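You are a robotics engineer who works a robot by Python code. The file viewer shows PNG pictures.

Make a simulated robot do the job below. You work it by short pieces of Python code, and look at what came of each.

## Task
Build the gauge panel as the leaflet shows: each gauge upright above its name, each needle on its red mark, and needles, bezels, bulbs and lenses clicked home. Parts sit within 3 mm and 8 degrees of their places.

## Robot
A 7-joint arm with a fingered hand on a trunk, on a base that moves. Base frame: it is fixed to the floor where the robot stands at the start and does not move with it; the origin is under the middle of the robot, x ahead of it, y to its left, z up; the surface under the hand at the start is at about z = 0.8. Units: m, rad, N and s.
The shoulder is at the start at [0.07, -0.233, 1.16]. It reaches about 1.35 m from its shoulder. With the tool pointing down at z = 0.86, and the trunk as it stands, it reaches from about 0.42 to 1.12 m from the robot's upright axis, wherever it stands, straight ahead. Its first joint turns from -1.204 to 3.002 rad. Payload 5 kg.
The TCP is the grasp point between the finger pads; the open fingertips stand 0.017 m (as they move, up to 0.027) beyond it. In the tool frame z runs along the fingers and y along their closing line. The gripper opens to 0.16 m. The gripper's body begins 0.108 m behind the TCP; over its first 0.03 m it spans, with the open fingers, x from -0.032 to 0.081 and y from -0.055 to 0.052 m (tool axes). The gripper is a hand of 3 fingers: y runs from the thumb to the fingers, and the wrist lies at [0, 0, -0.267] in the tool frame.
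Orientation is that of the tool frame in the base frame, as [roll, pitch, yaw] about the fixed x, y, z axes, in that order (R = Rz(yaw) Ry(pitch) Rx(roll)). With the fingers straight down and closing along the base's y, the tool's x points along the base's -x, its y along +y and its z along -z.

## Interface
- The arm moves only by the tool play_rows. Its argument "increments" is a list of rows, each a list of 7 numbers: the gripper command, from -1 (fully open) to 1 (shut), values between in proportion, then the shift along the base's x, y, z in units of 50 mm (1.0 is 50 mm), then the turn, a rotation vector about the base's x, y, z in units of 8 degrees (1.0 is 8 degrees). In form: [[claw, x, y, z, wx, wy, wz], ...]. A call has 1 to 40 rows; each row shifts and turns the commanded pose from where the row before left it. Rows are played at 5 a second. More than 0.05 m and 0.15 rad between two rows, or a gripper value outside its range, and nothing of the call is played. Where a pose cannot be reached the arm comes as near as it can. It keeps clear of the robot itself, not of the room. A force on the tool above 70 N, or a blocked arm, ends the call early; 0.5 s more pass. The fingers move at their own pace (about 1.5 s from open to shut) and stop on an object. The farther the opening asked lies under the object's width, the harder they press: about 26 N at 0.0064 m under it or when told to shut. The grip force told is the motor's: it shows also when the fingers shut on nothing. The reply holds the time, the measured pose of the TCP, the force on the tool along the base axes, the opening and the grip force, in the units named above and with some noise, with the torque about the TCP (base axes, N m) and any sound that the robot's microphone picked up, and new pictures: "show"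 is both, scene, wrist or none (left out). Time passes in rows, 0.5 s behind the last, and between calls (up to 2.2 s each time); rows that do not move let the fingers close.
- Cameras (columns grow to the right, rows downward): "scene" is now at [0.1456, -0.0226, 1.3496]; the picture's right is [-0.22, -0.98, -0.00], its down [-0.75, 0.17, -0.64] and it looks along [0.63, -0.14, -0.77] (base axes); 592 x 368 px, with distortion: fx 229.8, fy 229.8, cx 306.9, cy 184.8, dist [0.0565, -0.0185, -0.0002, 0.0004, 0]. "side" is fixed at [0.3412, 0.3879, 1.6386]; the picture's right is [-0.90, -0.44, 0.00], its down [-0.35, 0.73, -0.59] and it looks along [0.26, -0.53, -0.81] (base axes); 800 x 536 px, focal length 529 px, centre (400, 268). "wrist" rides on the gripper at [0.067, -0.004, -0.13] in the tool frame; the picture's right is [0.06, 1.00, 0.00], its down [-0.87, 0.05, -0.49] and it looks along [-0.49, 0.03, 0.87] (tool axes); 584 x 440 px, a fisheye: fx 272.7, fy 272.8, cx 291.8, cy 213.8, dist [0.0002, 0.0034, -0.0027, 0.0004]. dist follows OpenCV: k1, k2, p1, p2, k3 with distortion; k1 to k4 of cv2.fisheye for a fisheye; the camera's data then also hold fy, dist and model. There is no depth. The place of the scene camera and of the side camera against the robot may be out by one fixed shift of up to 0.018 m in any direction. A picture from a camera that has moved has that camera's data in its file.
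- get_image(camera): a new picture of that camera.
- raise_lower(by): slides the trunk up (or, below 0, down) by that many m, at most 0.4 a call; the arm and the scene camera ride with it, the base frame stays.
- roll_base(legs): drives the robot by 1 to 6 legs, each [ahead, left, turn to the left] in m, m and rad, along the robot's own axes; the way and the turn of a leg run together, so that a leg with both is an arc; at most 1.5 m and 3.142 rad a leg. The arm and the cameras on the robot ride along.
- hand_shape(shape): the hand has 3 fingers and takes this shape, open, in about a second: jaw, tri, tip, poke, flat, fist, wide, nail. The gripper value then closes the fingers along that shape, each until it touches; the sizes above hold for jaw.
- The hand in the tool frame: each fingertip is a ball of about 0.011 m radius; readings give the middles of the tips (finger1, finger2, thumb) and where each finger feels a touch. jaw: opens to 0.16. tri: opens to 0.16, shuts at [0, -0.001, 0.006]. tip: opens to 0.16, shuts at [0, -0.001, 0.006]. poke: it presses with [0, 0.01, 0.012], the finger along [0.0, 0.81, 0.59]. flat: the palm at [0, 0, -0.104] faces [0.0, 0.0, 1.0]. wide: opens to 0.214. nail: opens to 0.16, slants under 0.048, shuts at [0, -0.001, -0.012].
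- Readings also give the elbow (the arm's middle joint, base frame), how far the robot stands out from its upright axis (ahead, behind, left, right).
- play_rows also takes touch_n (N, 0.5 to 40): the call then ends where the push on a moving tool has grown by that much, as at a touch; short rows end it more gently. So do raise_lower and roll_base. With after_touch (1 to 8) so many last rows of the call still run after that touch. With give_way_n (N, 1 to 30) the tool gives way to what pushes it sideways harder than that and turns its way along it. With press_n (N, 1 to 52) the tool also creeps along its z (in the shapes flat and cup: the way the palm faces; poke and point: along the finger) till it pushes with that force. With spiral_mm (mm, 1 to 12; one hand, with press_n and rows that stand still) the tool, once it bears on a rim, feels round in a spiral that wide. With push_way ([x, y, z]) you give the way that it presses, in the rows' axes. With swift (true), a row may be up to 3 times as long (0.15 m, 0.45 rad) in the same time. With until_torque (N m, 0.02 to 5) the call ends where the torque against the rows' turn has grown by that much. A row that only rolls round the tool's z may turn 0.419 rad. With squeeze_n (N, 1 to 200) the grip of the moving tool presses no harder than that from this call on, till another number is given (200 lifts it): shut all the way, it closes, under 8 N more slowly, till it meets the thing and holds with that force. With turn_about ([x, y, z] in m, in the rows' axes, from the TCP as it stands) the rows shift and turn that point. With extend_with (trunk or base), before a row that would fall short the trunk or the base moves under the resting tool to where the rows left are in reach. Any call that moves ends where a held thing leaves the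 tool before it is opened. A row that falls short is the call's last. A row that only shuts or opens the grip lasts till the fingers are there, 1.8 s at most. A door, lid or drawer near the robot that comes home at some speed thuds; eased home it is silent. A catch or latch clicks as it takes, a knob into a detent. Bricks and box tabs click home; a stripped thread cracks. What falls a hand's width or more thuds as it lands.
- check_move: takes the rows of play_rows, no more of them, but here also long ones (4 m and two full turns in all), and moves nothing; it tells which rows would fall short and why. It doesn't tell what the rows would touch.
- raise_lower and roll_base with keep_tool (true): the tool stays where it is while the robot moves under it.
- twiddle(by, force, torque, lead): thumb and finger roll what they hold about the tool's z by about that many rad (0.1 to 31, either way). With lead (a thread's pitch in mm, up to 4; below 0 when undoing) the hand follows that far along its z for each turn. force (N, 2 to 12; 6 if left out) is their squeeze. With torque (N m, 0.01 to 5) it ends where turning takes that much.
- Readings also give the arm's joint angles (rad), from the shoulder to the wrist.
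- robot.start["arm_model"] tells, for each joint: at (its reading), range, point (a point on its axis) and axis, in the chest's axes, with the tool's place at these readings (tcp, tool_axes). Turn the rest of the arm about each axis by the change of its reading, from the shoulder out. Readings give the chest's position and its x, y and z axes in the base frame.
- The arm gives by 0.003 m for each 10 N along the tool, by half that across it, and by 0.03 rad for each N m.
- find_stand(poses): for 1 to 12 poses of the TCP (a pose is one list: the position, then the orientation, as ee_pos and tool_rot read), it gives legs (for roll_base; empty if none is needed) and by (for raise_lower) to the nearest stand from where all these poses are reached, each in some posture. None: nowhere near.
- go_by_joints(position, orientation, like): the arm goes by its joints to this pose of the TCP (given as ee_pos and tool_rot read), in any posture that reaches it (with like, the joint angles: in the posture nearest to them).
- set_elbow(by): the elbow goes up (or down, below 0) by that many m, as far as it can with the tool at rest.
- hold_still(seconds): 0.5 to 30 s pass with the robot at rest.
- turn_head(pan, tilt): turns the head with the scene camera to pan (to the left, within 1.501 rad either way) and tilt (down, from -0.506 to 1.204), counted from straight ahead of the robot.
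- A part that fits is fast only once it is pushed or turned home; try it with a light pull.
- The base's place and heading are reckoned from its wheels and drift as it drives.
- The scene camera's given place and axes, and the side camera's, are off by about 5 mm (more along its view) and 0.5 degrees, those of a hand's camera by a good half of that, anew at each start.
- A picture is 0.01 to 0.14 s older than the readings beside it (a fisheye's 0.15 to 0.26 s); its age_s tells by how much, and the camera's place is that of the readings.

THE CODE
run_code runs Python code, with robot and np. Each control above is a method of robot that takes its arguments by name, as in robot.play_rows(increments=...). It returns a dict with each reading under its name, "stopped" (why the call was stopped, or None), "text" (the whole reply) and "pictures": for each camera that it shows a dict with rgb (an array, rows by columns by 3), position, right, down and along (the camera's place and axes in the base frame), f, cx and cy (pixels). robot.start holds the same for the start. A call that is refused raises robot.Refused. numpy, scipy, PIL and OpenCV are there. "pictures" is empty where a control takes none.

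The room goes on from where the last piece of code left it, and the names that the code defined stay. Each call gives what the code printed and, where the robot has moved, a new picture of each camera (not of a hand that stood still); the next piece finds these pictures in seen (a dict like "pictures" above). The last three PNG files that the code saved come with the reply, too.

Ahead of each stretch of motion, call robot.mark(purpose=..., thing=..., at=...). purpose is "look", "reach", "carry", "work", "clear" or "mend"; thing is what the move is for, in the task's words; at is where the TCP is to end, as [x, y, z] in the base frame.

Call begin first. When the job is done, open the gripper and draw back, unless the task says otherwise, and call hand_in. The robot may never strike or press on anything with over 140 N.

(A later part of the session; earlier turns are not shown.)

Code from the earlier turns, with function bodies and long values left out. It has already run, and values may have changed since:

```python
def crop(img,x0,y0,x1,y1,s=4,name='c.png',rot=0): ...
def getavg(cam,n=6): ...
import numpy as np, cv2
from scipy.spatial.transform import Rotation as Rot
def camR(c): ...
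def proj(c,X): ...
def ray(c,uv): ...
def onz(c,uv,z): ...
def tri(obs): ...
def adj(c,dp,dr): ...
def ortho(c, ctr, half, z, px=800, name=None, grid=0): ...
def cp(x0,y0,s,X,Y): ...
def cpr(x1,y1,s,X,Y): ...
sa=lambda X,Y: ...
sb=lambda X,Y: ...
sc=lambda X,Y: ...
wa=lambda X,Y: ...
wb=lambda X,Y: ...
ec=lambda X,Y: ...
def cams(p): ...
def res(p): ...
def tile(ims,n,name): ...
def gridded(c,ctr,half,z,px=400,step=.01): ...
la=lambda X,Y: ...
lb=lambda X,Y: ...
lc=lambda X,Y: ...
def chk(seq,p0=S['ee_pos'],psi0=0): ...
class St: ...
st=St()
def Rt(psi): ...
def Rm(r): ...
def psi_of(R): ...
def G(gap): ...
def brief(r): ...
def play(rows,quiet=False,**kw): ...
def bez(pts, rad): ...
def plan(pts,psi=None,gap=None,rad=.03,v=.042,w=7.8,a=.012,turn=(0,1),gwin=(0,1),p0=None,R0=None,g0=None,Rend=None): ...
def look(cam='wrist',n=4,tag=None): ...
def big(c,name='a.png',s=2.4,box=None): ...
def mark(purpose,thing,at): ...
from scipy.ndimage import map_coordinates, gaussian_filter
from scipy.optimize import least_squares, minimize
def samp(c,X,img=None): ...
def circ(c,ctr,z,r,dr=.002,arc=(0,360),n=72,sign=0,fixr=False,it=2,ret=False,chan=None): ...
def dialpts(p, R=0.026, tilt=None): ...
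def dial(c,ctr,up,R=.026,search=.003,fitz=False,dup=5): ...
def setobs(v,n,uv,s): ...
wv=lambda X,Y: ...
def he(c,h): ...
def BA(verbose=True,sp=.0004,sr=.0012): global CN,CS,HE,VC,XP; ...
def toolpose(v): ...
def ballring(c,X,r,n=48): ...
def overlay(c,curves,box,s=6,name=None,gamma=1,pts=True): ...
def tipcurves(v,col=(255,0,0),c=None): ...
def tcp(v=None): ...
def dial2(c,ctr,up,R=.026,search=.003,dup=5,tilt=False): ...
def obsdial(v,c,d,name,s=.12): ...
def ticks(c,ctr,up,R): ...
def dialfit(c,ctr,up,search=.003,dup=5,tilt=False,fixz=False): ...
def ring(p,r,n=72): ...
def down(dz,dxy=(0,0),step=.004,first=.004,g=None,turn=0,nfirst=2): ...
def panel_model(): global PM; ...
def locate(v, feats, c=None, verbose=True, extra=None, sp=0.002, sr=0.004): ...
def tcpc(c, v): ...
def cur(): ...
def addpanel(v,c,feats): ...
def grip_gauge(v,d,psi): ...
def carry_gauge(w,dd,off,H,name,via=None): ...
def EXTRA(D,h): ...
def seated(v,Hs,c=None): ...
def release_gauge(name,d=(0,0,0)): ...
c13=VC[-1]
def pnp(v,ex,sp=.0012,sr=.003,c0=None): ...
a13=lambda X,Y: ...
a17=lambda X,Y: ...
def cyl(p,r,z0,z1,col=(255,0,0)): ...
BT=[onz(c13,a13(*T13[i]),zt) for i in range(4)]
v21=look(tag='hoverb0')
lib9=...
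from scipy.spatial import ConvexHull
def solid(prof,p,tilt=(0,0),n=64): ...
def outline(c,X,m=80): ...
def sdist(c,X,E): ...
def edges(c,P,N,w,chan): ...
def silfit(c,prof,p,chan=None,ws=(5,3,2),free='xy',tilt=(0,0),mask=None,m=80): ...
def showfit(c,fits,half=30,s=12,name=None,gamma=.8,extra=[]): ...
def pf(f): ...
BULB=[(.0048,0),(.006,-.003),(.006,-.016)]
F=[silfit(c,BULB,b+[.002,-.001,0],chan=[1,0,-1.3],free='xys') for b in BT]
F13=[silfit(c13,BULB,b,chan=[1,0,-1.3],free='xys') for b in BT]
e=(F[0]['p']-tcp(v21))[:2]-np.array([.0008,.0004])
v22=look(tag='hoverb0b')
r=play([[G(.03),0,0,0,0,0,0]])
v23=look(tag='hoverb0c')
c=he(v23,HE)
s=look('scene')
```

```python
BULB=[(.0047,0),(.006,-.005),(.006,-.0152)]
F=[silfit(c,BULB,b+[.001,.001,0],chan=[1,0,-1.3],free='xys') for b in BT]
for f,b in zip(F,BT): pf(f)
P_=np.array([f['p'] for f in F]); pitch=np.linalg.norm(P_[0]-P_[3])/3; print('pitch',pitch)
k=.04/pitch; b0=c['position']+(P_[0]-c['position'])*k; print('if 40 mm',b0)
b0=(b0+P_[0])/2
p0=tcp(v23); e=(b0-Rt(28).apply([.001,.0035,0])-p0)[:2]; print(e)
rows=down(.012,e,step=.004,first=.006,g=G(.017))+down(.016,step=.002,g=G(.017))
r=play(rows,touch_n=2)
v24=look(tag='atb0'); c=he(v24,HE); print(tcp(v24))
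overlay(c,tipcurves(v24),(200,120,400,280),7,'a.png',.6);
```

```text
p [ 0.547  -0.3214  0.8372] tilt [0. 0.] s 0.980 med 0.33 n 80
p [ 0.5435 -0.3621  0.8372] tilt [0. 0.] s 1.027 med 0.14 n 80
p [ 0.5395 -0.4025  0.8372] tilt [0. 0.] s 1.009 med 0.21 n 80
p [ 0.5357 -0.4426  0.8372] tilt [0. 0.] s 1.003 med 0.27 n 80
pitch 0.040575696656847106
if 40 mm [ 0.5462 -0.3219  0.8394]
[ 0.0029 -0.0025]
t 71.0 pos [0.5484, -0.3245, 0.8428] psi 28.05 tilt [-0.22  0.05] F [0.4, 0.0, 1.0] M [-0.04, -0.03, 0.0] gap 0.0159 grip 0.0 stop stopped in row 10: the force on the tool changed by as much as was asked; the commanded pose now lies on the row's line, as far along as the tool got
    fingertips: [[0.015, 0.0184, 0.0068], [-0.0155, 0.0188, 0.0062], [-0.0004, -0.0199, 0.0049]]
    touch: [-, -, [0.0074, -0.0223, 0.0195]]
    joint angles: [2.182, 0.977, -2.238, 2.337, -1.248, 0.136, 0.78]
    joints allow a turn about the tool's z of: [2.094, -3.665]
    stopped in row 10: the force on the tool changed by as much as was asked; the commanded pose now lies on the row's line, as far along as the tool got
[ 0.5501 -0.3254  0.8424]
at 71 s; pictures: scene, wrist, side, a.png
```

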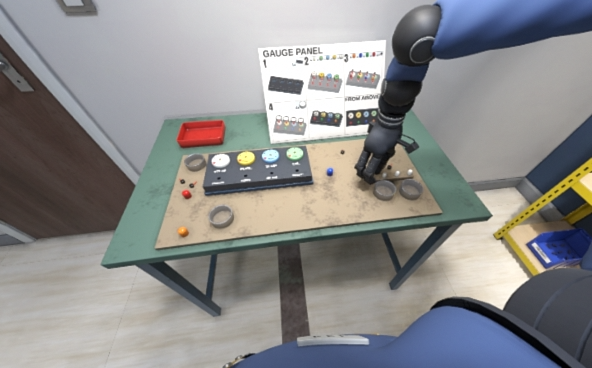

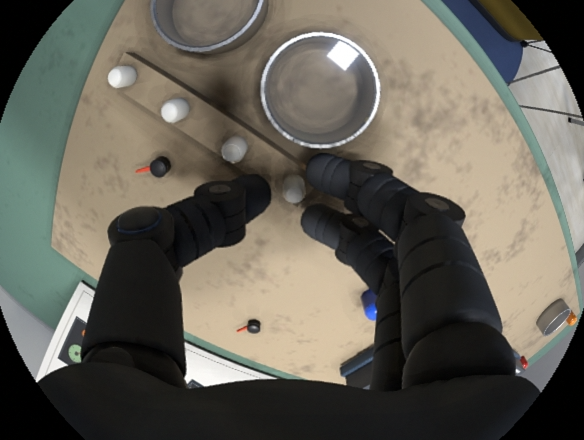

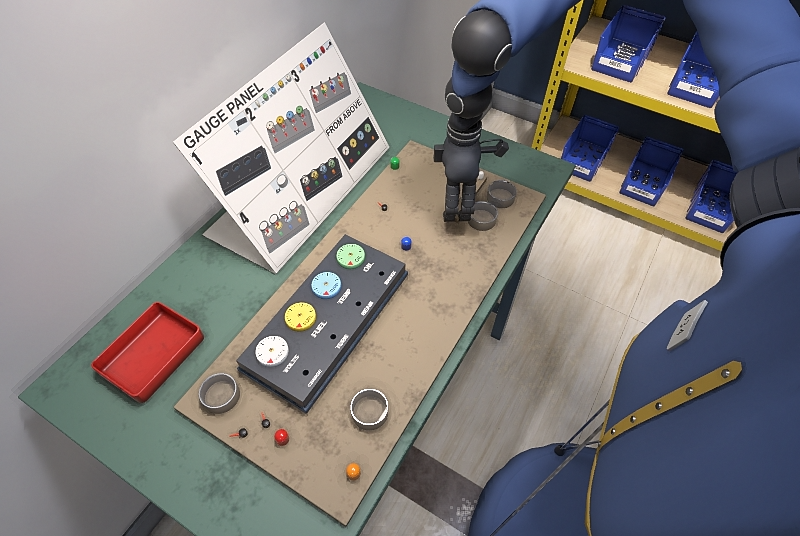

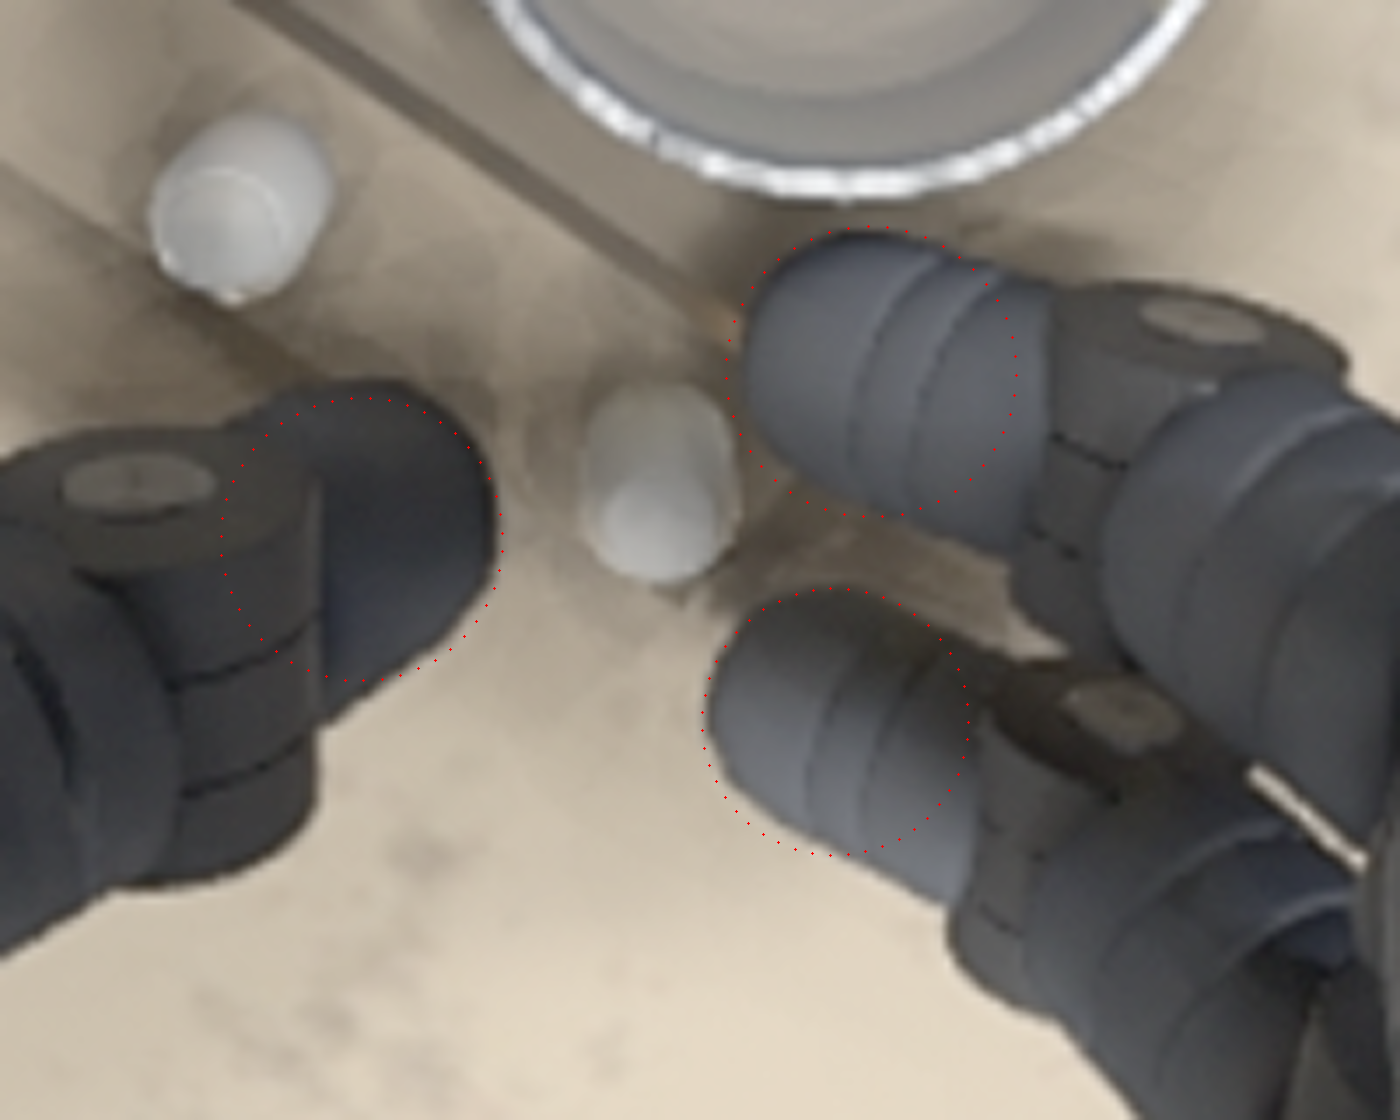

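```python
p_,R_=toolpose(v24)
F=[silfit(c,BULB,np.array([*b[:2],.8385])+[.001,.0,0],chan=[1,0,-1.2],free='xy',ws=(4,2.5,2)) for b in BT]
for f in F: pf(f)
print('pitch',np.linalg.norm(F[1]['p']-F[3]['p'])/2,np.linalg.norm(F[0]['p']-F[3]['p'])/3); off=R_.T@(F[0]['p']-p_); print('in tool',off)
showfit(c,F[:2],20,16,'b.png')
if np.linalg.norm(off[:2]-[.001,.0035])<.002:
    r=play([[1,0,0,0,0,0,0],[1,0,0,0,0,0,0],[1,0,0,0,0,0,0]],squeeze_n=7)
    v25=look(tag='heldb0'); c=he(v25,HE); print(tcp(v25))
    overlay(c,tipcurves(v25),(230,135,370,255),10,'a.png',.6);
```

```text
p [ 0.5465 -0.3238  0.8385] tilt [0. 0.] s 1.000 med 0.34 n 76
p [ 0.5432 -0.3635  0.8385] tilt [0. 0.] s 1.000 med 0.29 n 80
p [ 0.5395 -0.4032  0.8385] tilt [0. 0.] s 1.000 med 0.19 n 80
p [ 0.5358 -0.443   0.8385] tilt [0. 0.] s 1.000 med 0.22 n 80
pitch 0.03989422769992764 0.039885606610711236
in tool [0.0024 0.0031 0.0039]
t 72.5 pos [0.5471, -0.3243, 0.844] psi 28.05 tilt [-0.22  0.05] F [0.1, -1.2, -0.5] M [-0.03, 0.01, -0.02] gap 0.0 grip 5.1 stop None
    mean force: [-0.08, -0.29, 1.49]
    fingertips: [[0.0147, 0.0088, 0.0055], [-0.0147, 0.0069, 0.0056], [0.0, -0.0104, 0.0038]]
    touch: [[0.0078, 0.0061, 0.0062], [-0.0057, 0.0069, 0.0075], [0.0009, -0.0009, 0.0057]]
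    joint angles: [2.182, 0.979, -2.238, 2.339, -1.248, 0.136, 0.78]
    joints allow a turn about the tool's z of: [2.094, -3.665]
[ 0.5492 -0.3247  0.8426]
at 72 s; pictures: scene, wrist, side, b.png, a.png
```

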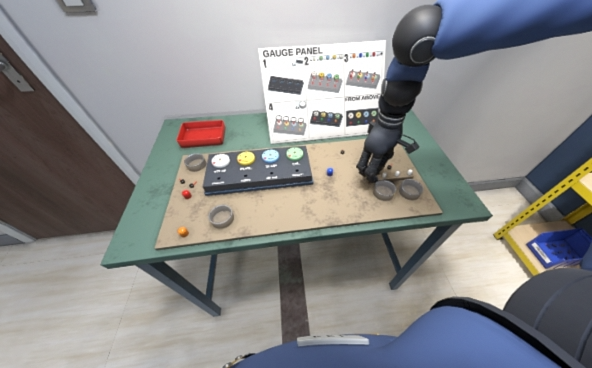

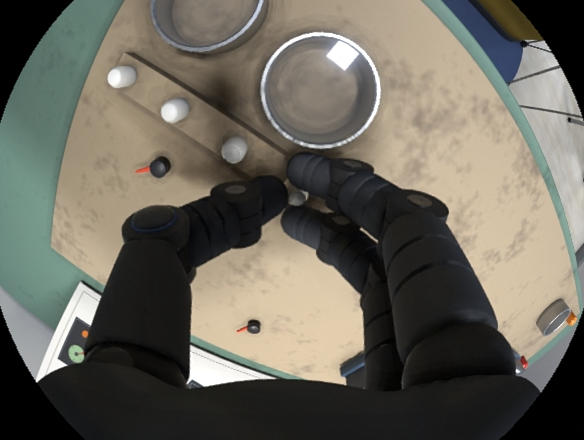

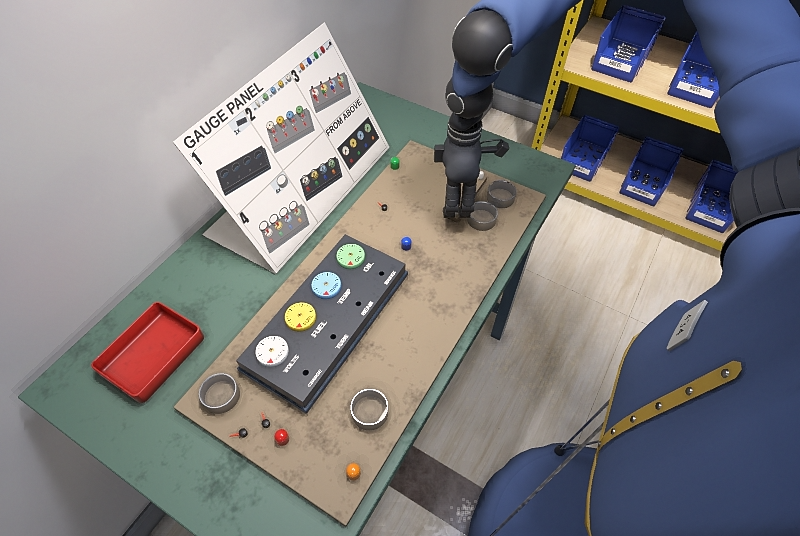

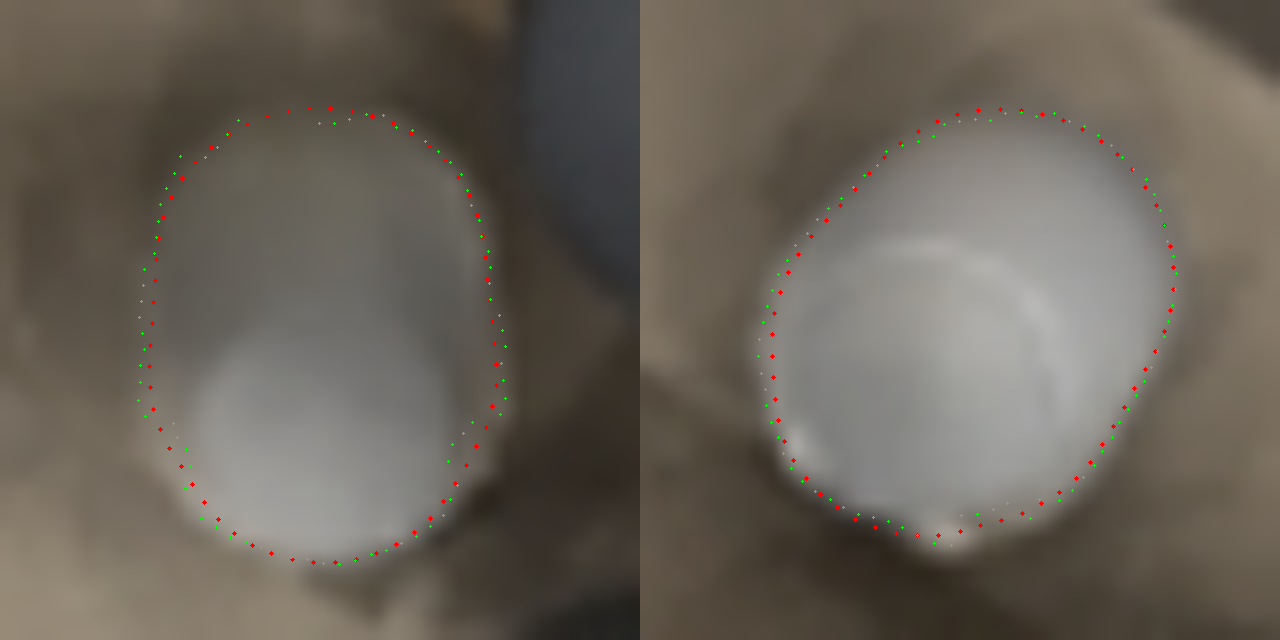

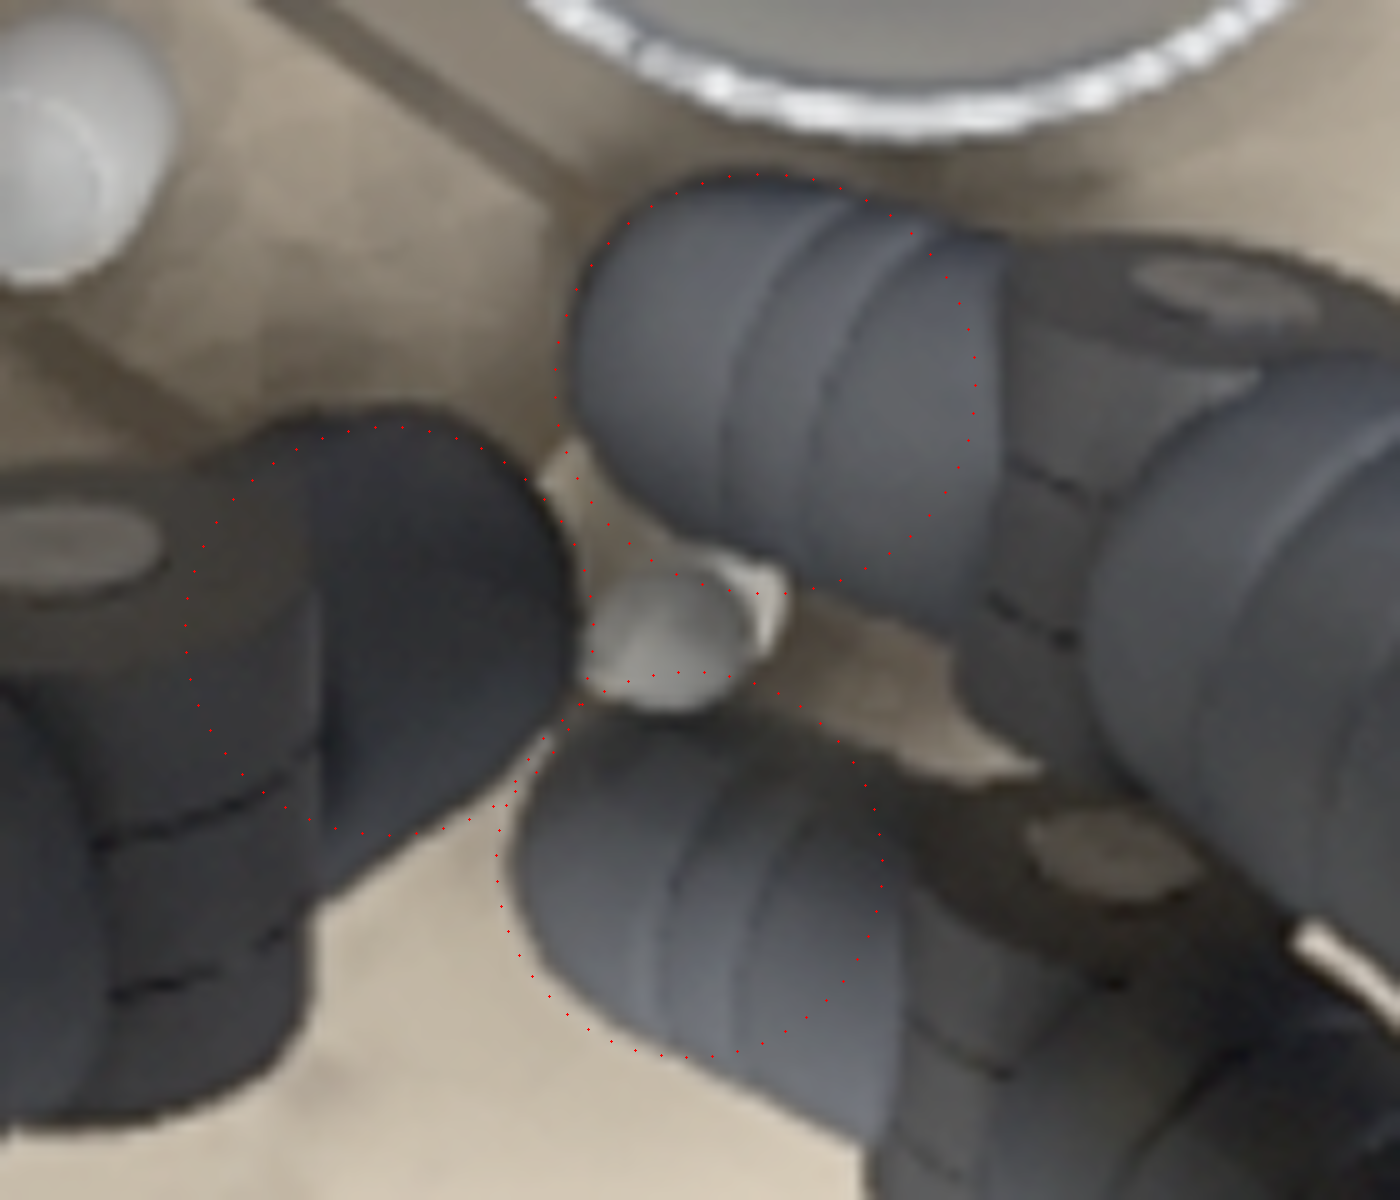

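```python
p_,R_=toolpose(v25)
F25=[silfit(c,BULB,np.array([*b[:2],.8385])+[.001,.0,0],chan=[1,0,-1.2],free='xy',ws=(4,2.5,2)) for b in BT[1:]]
sh=np.mean([a['p']-b['p'] for a,b in zip(F25,F[1:])],0); b0=F[0]['p']+sh; print(sh,b0,R_.T@(b0-p_))
for z in (.8385,.840,.8415): 
    t=onz(c,[296.4,198.8],z); print(z,R_.T@(t-p_),R_.T@(t-b0))
im1=overlay(c,[(solid(BULB,b0,n=24),(255,0,0))],(270,165,320,215),20,None,.5)
im2=overlay(c,[],(270,165,320,215),20,None,.5); tile([im1,im2],2,'a.png')
s=look('scene',6); crop(s['rgb'],350,150,400,195,20,'b.png');
s=look('side',6); crop(s['rgb'],435,190,490,240,20,'c.png');
```

```text
[-0.0009  0.0008  0.    ] [ 0.5457 -0.323   0.8385] [0.0023 0.0032 0.0041]
0.8385 [0.     0.0047 0.0041] [-0.0023  0.0015  0.    ]
0.84 [0.0008 0.0046 0.0026] [-0.0015  0.0014 -0.0015]
0.8415 [0.0015 0.0046 0.0011] [-0.0008  0.0014 -0.003 ]
at 72 s; pictures: a.png, b.png, c.png
```

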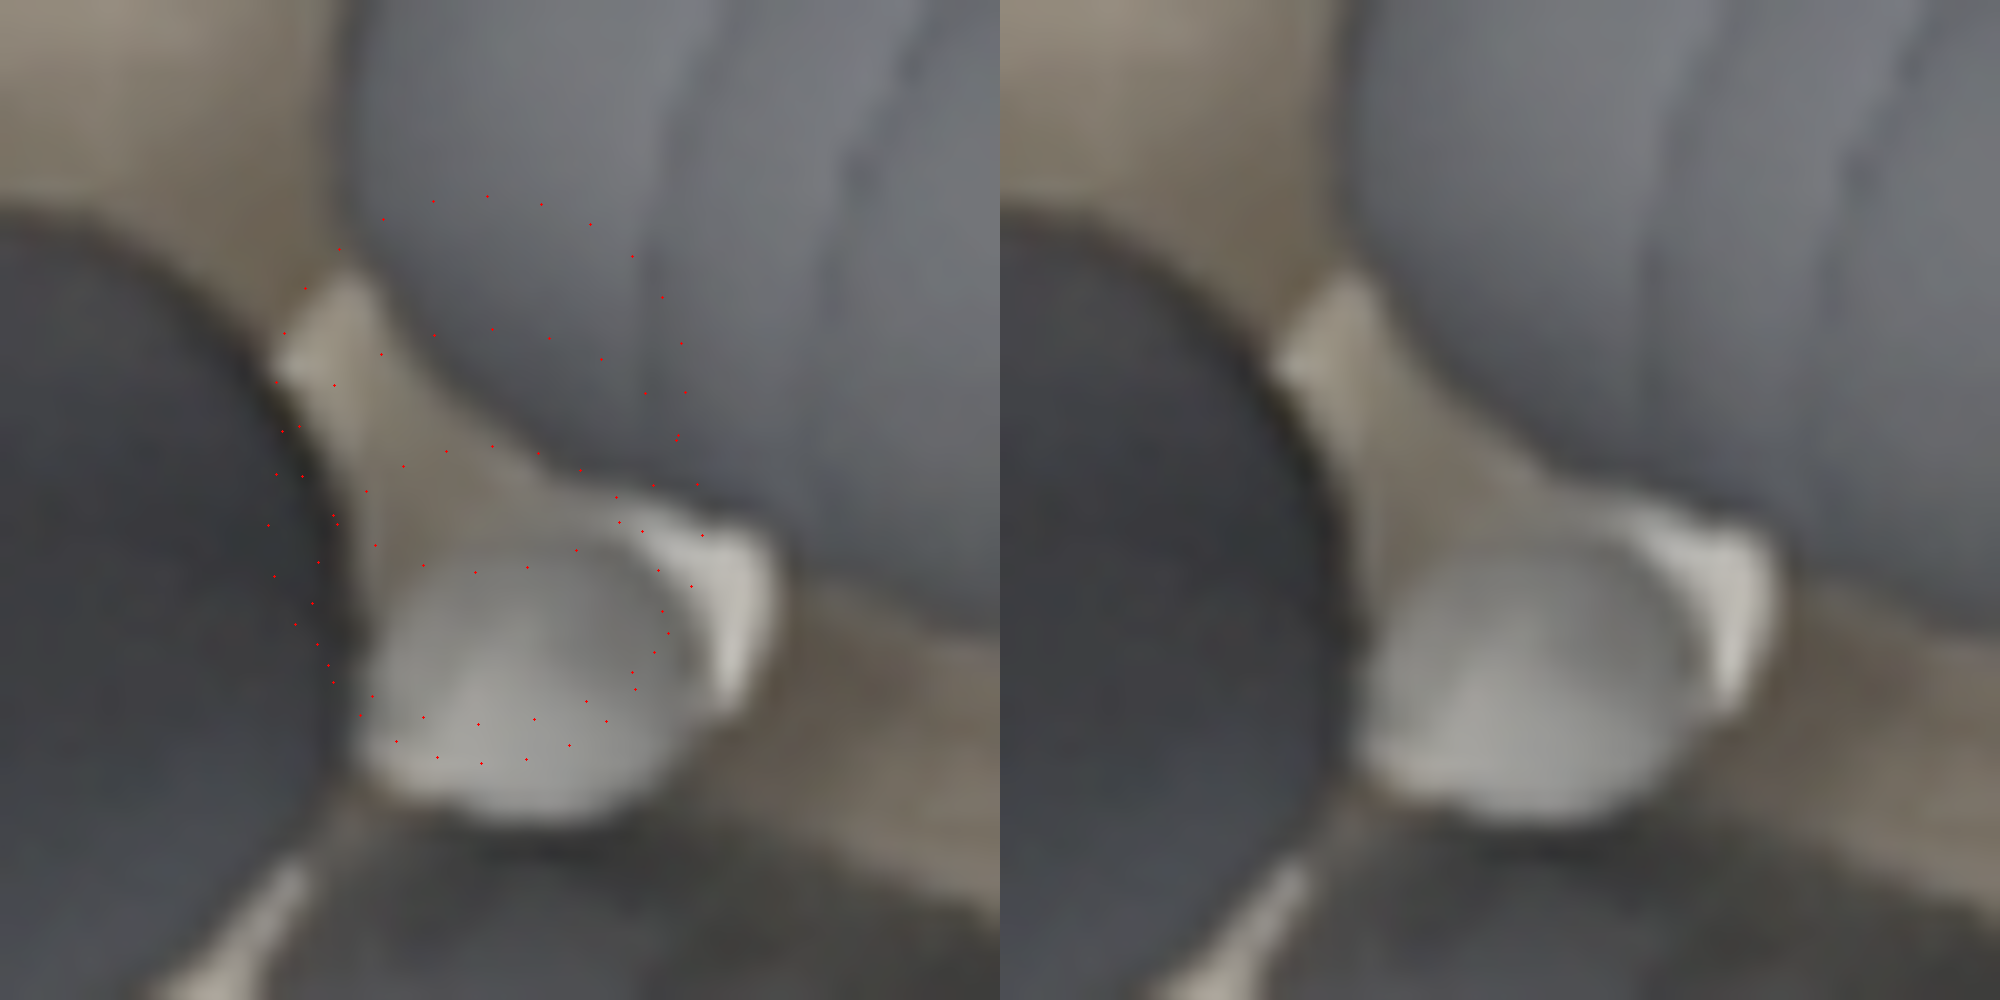

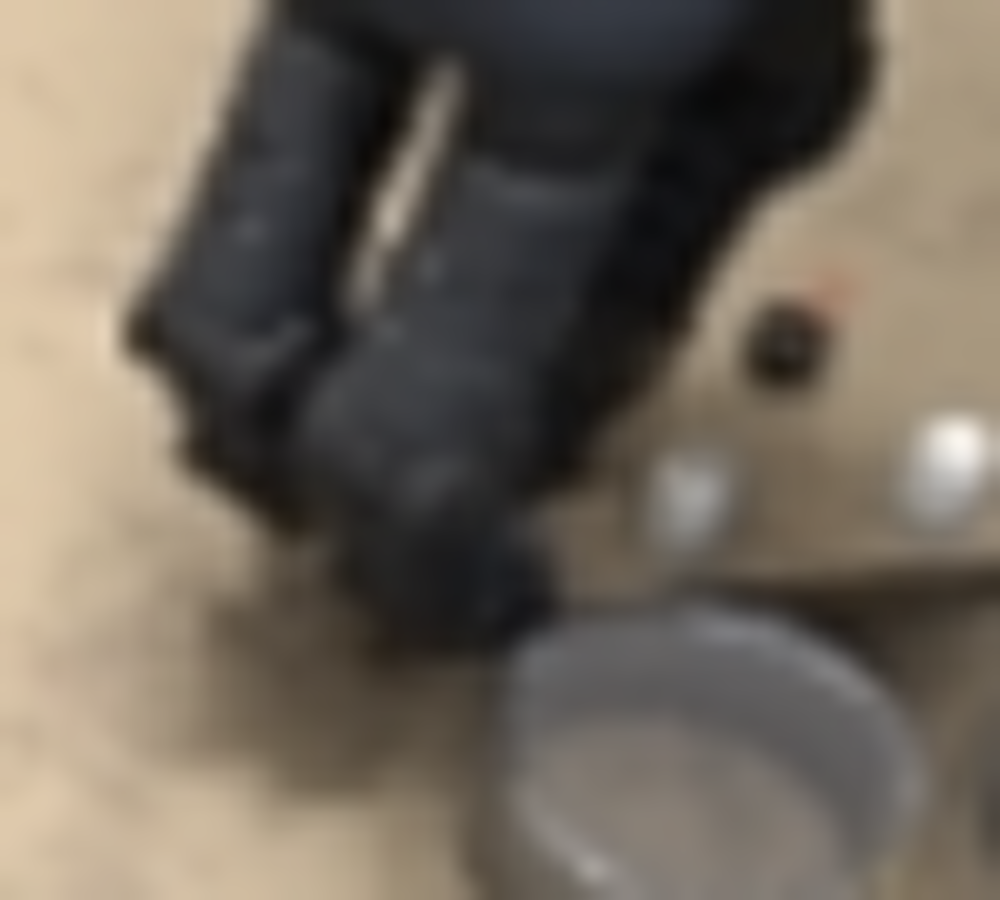

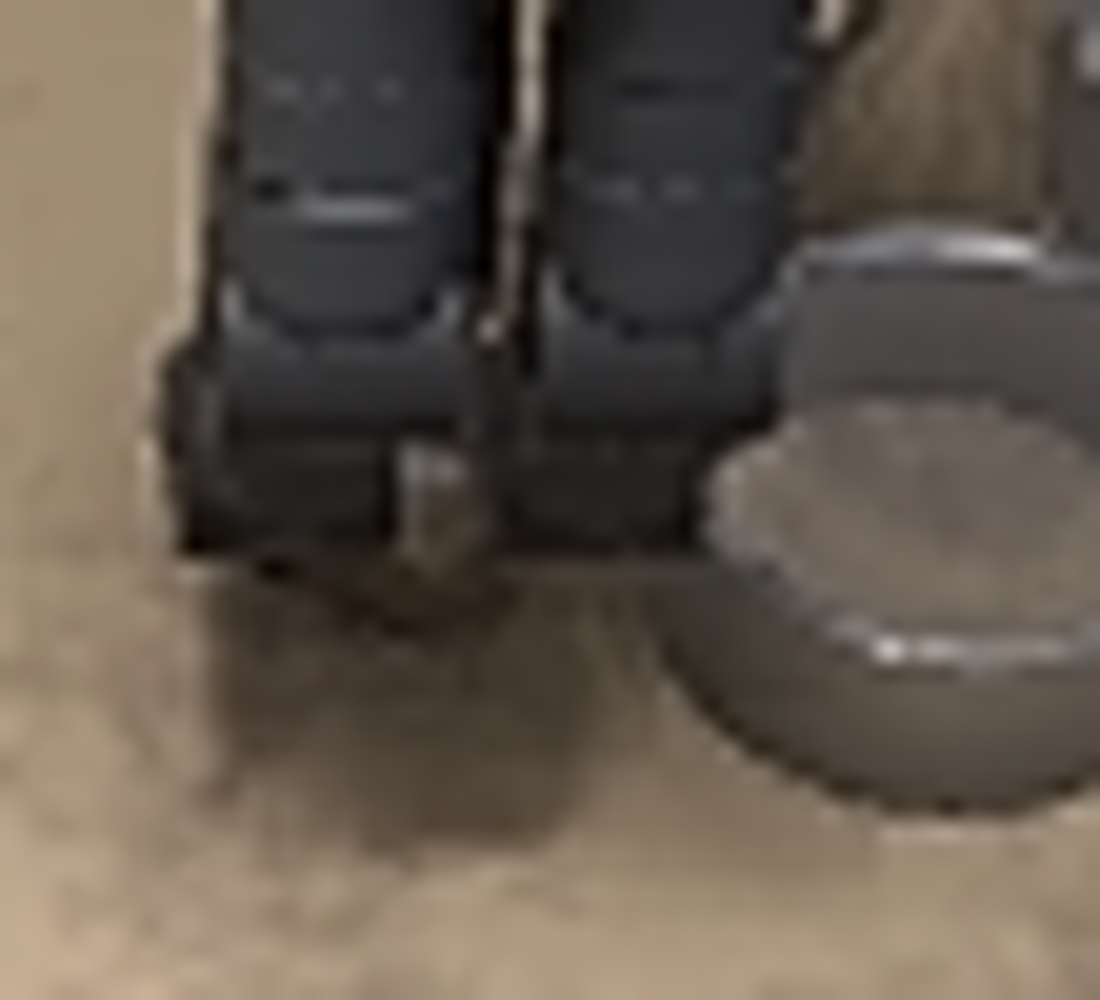

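```python
NEST=np.array([.0005,.0046,0])
e=Rt(28).apply([.0018,-.0014,0]); print(e)
mark('mend','bulb',tcp(v25)+e)
g=G(.011)
r=play([[g,0,0,0,0,0,0],[g,e[0]/.05,e[1]/.05,0,0,0,0],[g,0,0,0,0,0,0]])
v26=look(tag='atb0'); c=he(v26,HE); p_,R_=toolpose(v26); print(p_)
def bulbs_in(v,idx,z=.8385):
    c=he(v,HE); return [silfit(c,BULB,np.array([*BT[i][:2],z])+[.0005,0,0],chan=[1,0,-1.2],free='xy',ws=(4,2.5,2)) for i in idx]
F=bulbs_in(v26,range(4))
for f in F: pf(f)
off=R_.T@(F[0]['p']-p_); print('in tool',off)
showfit(c,F[:2],25,14,'b.png');
```

```text
[-0.0009 -0.0021  0.    ]
t 73.8 pos [0.547, -0.327, 0.8435] psi 28.05 tilt [-0.22  0.05] F [-0.3, -0.1, 0.5] M [0.02, -0.01, 0.0] gap 0.0114 grip 0.0 stop None
    fingertips: [[0.0154, 0.0159, 0.0058], [-0.0153, 0.0168, 0.0065], [0.0006, -0.0169, 0.0055]]
    joint angles: [2.183, 0.986, -2.238, 2.339, -1.251, 0.138, 0.773]
    joints allow a turn about the tool's z of: [2.094, -3.665]
[ 0.5497 -0.3277  0.8428]
p [ 0.5475 -0.3232  0.8385] tilt [0. 0.] s 1.000 med 0.23 n 46
p [ 0.5439 -0.3632  0.8385] tilt [0. 0.] s 1.000 med 0.28 n 80
p [ 0.5402 -0.4029  0.8385] tilt [0. 0.] s 1.000 med 0.2 n 80
p [ 0.5365 -0.4424  0.8385] tilt [0. 0.] s 1.000 med 0.24 n 80
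in tool [-0.0002  0.005   0.0043]
at 74 s; pictures: scene, wrist, side, b.png
```

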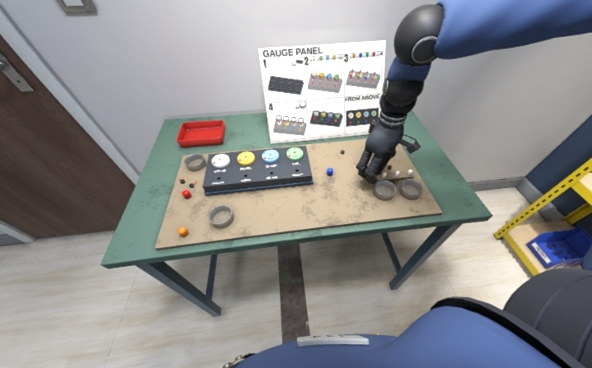

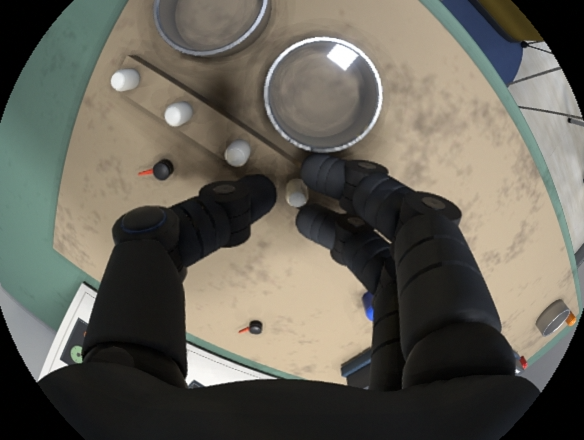

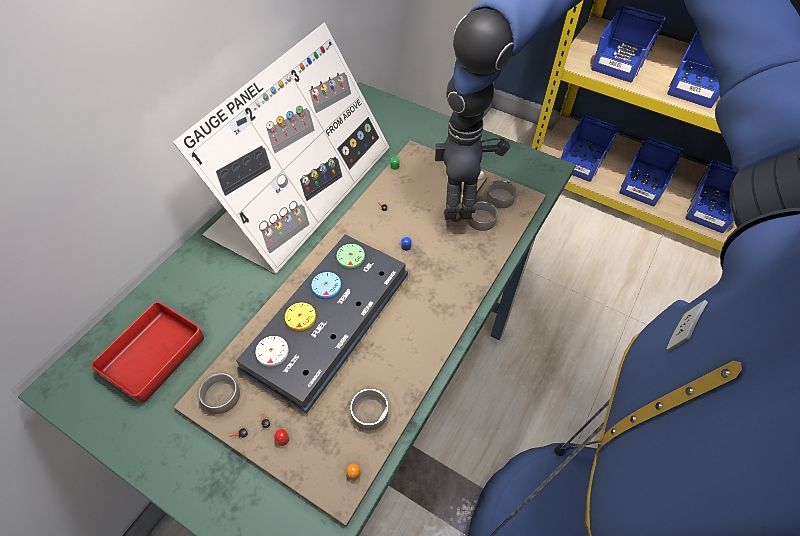

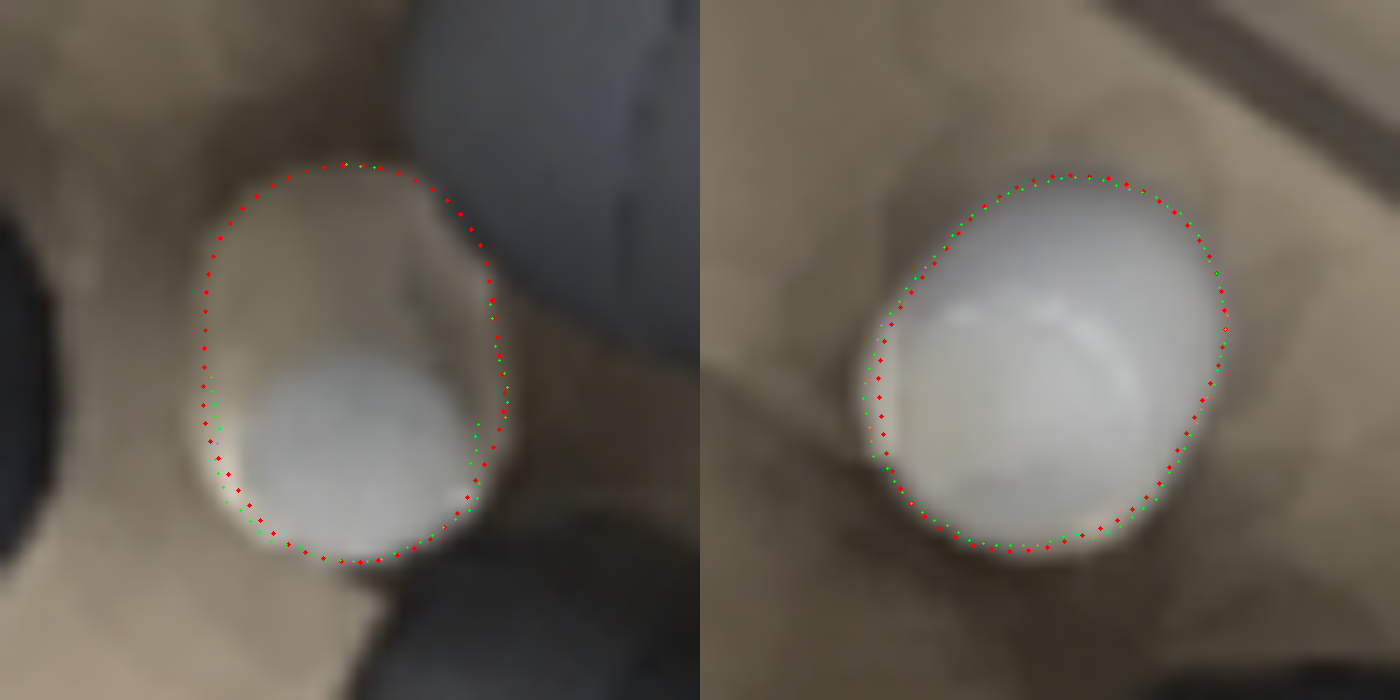

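```python
mark('reach','bulb',tcp(v26))
r=play([[1,0,0,0,0,0,0],[1,0,0,0,0,0,0],[1,0,0,0,0,0,0]],squeeze_n=7)
v27=look(tag='heldb0'); c=he(v27,HE); p_,R_=toolpose(v27); print(p_)
F27=bulbs_in(v27,[1,2,3]); sh=np.mean([a['p']-b['p'] for a,b in zip(F27,F[1:])],0); b0=F[0]['p']+sh; print(sh,b0,R_.T@(b0-p_))
c26=he(v26,HE)
tile([overlay(c26,[(solid(BULB,F[0]['p'],n=24),(255,0,0))],(275,170,320,215),18,None,.5),overlay(c,[(solid(BULB,b0,n=24),(255,0,0))],(275,170,320,215),18,None,.5)],2,'a.png');
```

```text
t 75.4 pos [0.5472, -0.3274, 0.8432] psi 28.05 tilt [-0.22  0.05] F [0.3, -2.1, 1.1] M [-0.03, 0.0, 0.01] gap 0.0 grip 6.8 stop None
    mean force: [0.3, -0.58, 0.37]
    fingertips: [[0.0158, 0.006, 0.0055], [-0.0147, 0.008, 0.005], [0.0002, -0.0069, 0.0046]]
    touch: [-, [-0.0059, 0.0071, 0.0064], [0.0005, 0.0014, 0.005]]
    joint angles: [2.183, 0.986, -2.238, 2.339, -1.251, 0.136, 0.773]
    joints allow a turn about the tool's z of: [2.094, -3.665]
[ 0.5499 -0.3281  0.8426]
[0.0001 0.     0.    ] [ 0.5476 -0.3232  0.8385] [-0.0003  0.0054  0.0041]
at 75 s; pictures: scene, wrist, side, a.png
```

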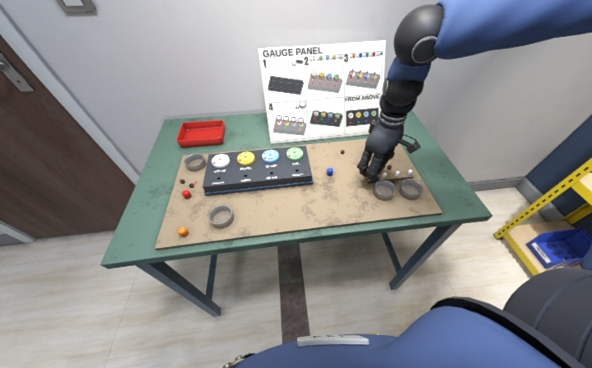

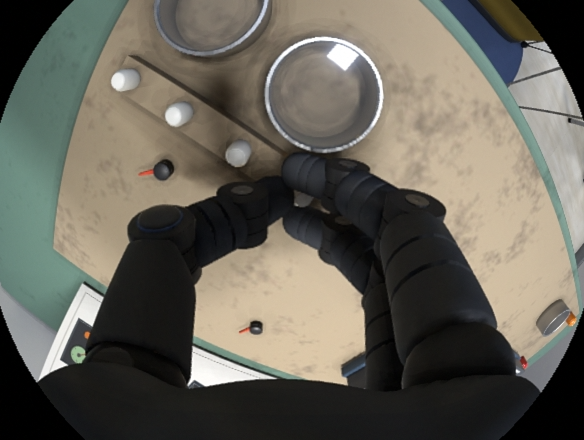

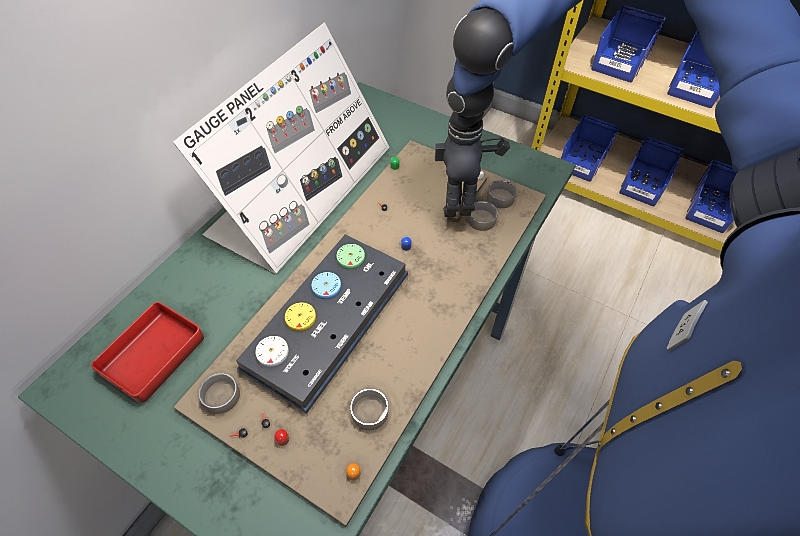

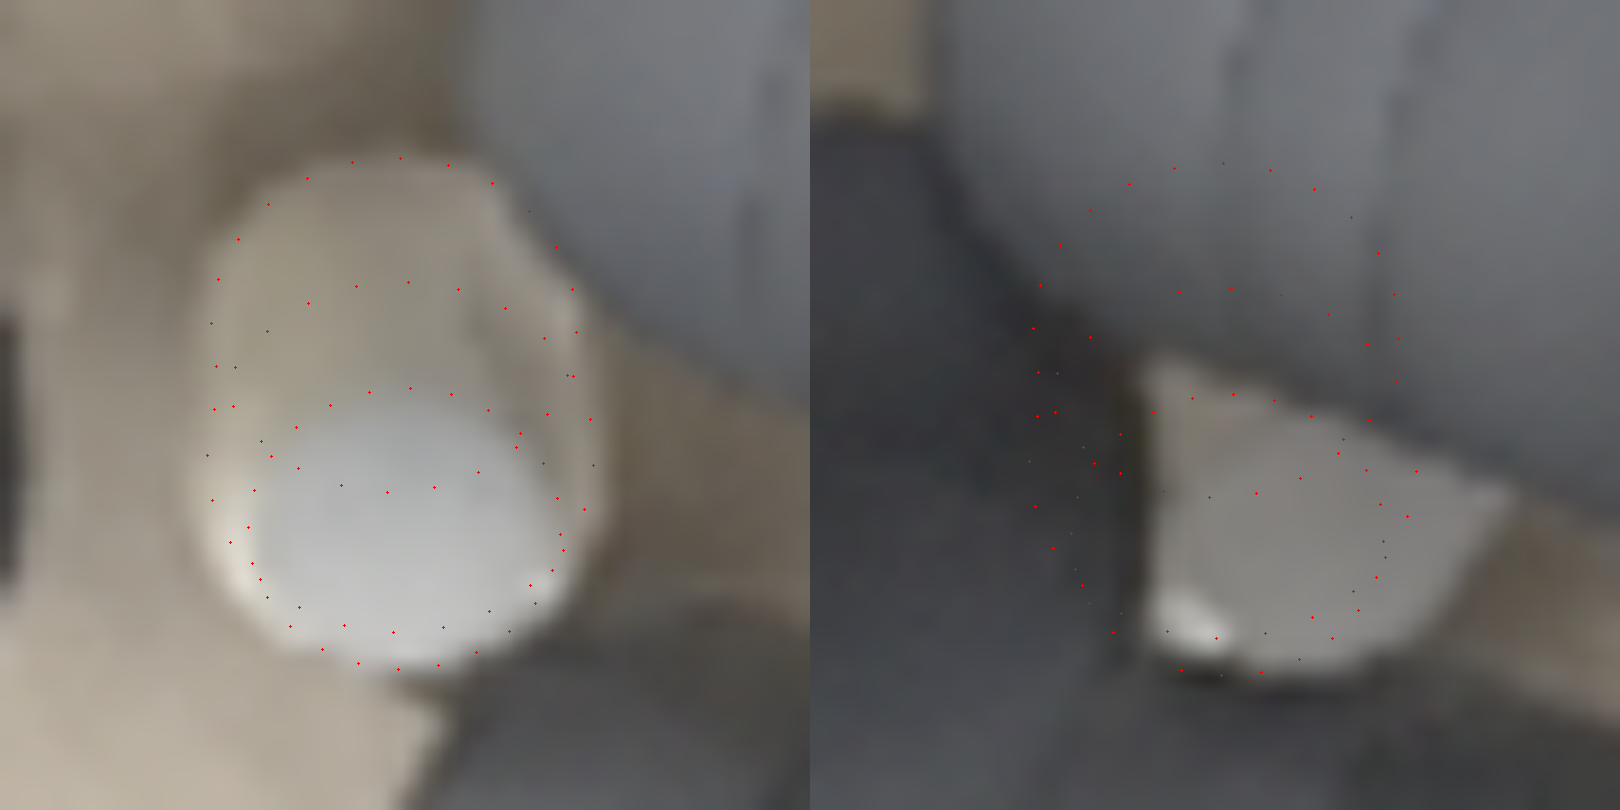

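```python
PIN=np.array([.0080,-.0010,0])
e=Rt(28).apply(np.array([-.0003,.0051,0])-PIN); print(e)
mark('mend','bulb',tcp(v27)+e)
g=G(.016)
r=play([[g,0,0,0,0,0,0],[g,e[0]*.3/.05,e[1]*.3/.05,.0005/.05,0,0,0],[g,e[0]*.45/.05,e[1]*.45/.05,0,0,0,0],[g,e[0]*.25/.05,e[1]*.25/.05,-.0005/.05,0,0,0]])
v28=look(tag='atb0'); c=he(v28,HE); p_,R_=toolpose(v28); print(p_)
F=bulbs_in(v28,range(4))
for f in F: pf(f)
off=R_.T@(F[0]['p']-p_); print('in tool',off)
showfit(c,F[:2],25,14,'b.png');
overlay(c,tipcurves(v28),(230,135,370,255),10,'a.png',.6);
```

```text
[0.0045 0.0093 0.    ]
t 77.2 pos [0.5508, -0.3172, 0.8424] psi 28.05 tilt [-0.22  0.05] F [-0.4, 0.7, -0.1] M [0.01, 0.03, 0.0] gap 0.0178 grip 0.1 stop None
    fingertips: [[0.0143, 0.0191, 0.0058], [-0.0155, 0.0186, 0.0055], [-0.0005, -0.0207, 0.0048]]
    joint angles: [2.171, 0.963, -2.227, 2.334, -1.244, 0.138, 0.792]
    joints allow a turn about the tool's z of: [2.094, -3.665]
[ 0.5526 -0.3182  0.8416]
p [ 0.5462 -0.3227  0.8385] tilt [0. 0.] s 1.000 med 0.37 n 80
p [ 0.5428 -0.3624  0.8385] tilt [0. 0.] s 1.000 med 0.2 n 80
p [ 0.5391 -0.4019  0.8385] tilt [0. 0.] s 1.000 med 0.15 n 80
p [ 0.5355 -0.4412  0.8385] tilt [0. 0.] s 1.000 med 0.19 n 80
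in tool [ 0.0078 -0.001   0.0031]
at 77 s; pictures: scene, wrist, side, b.png, a.png
```

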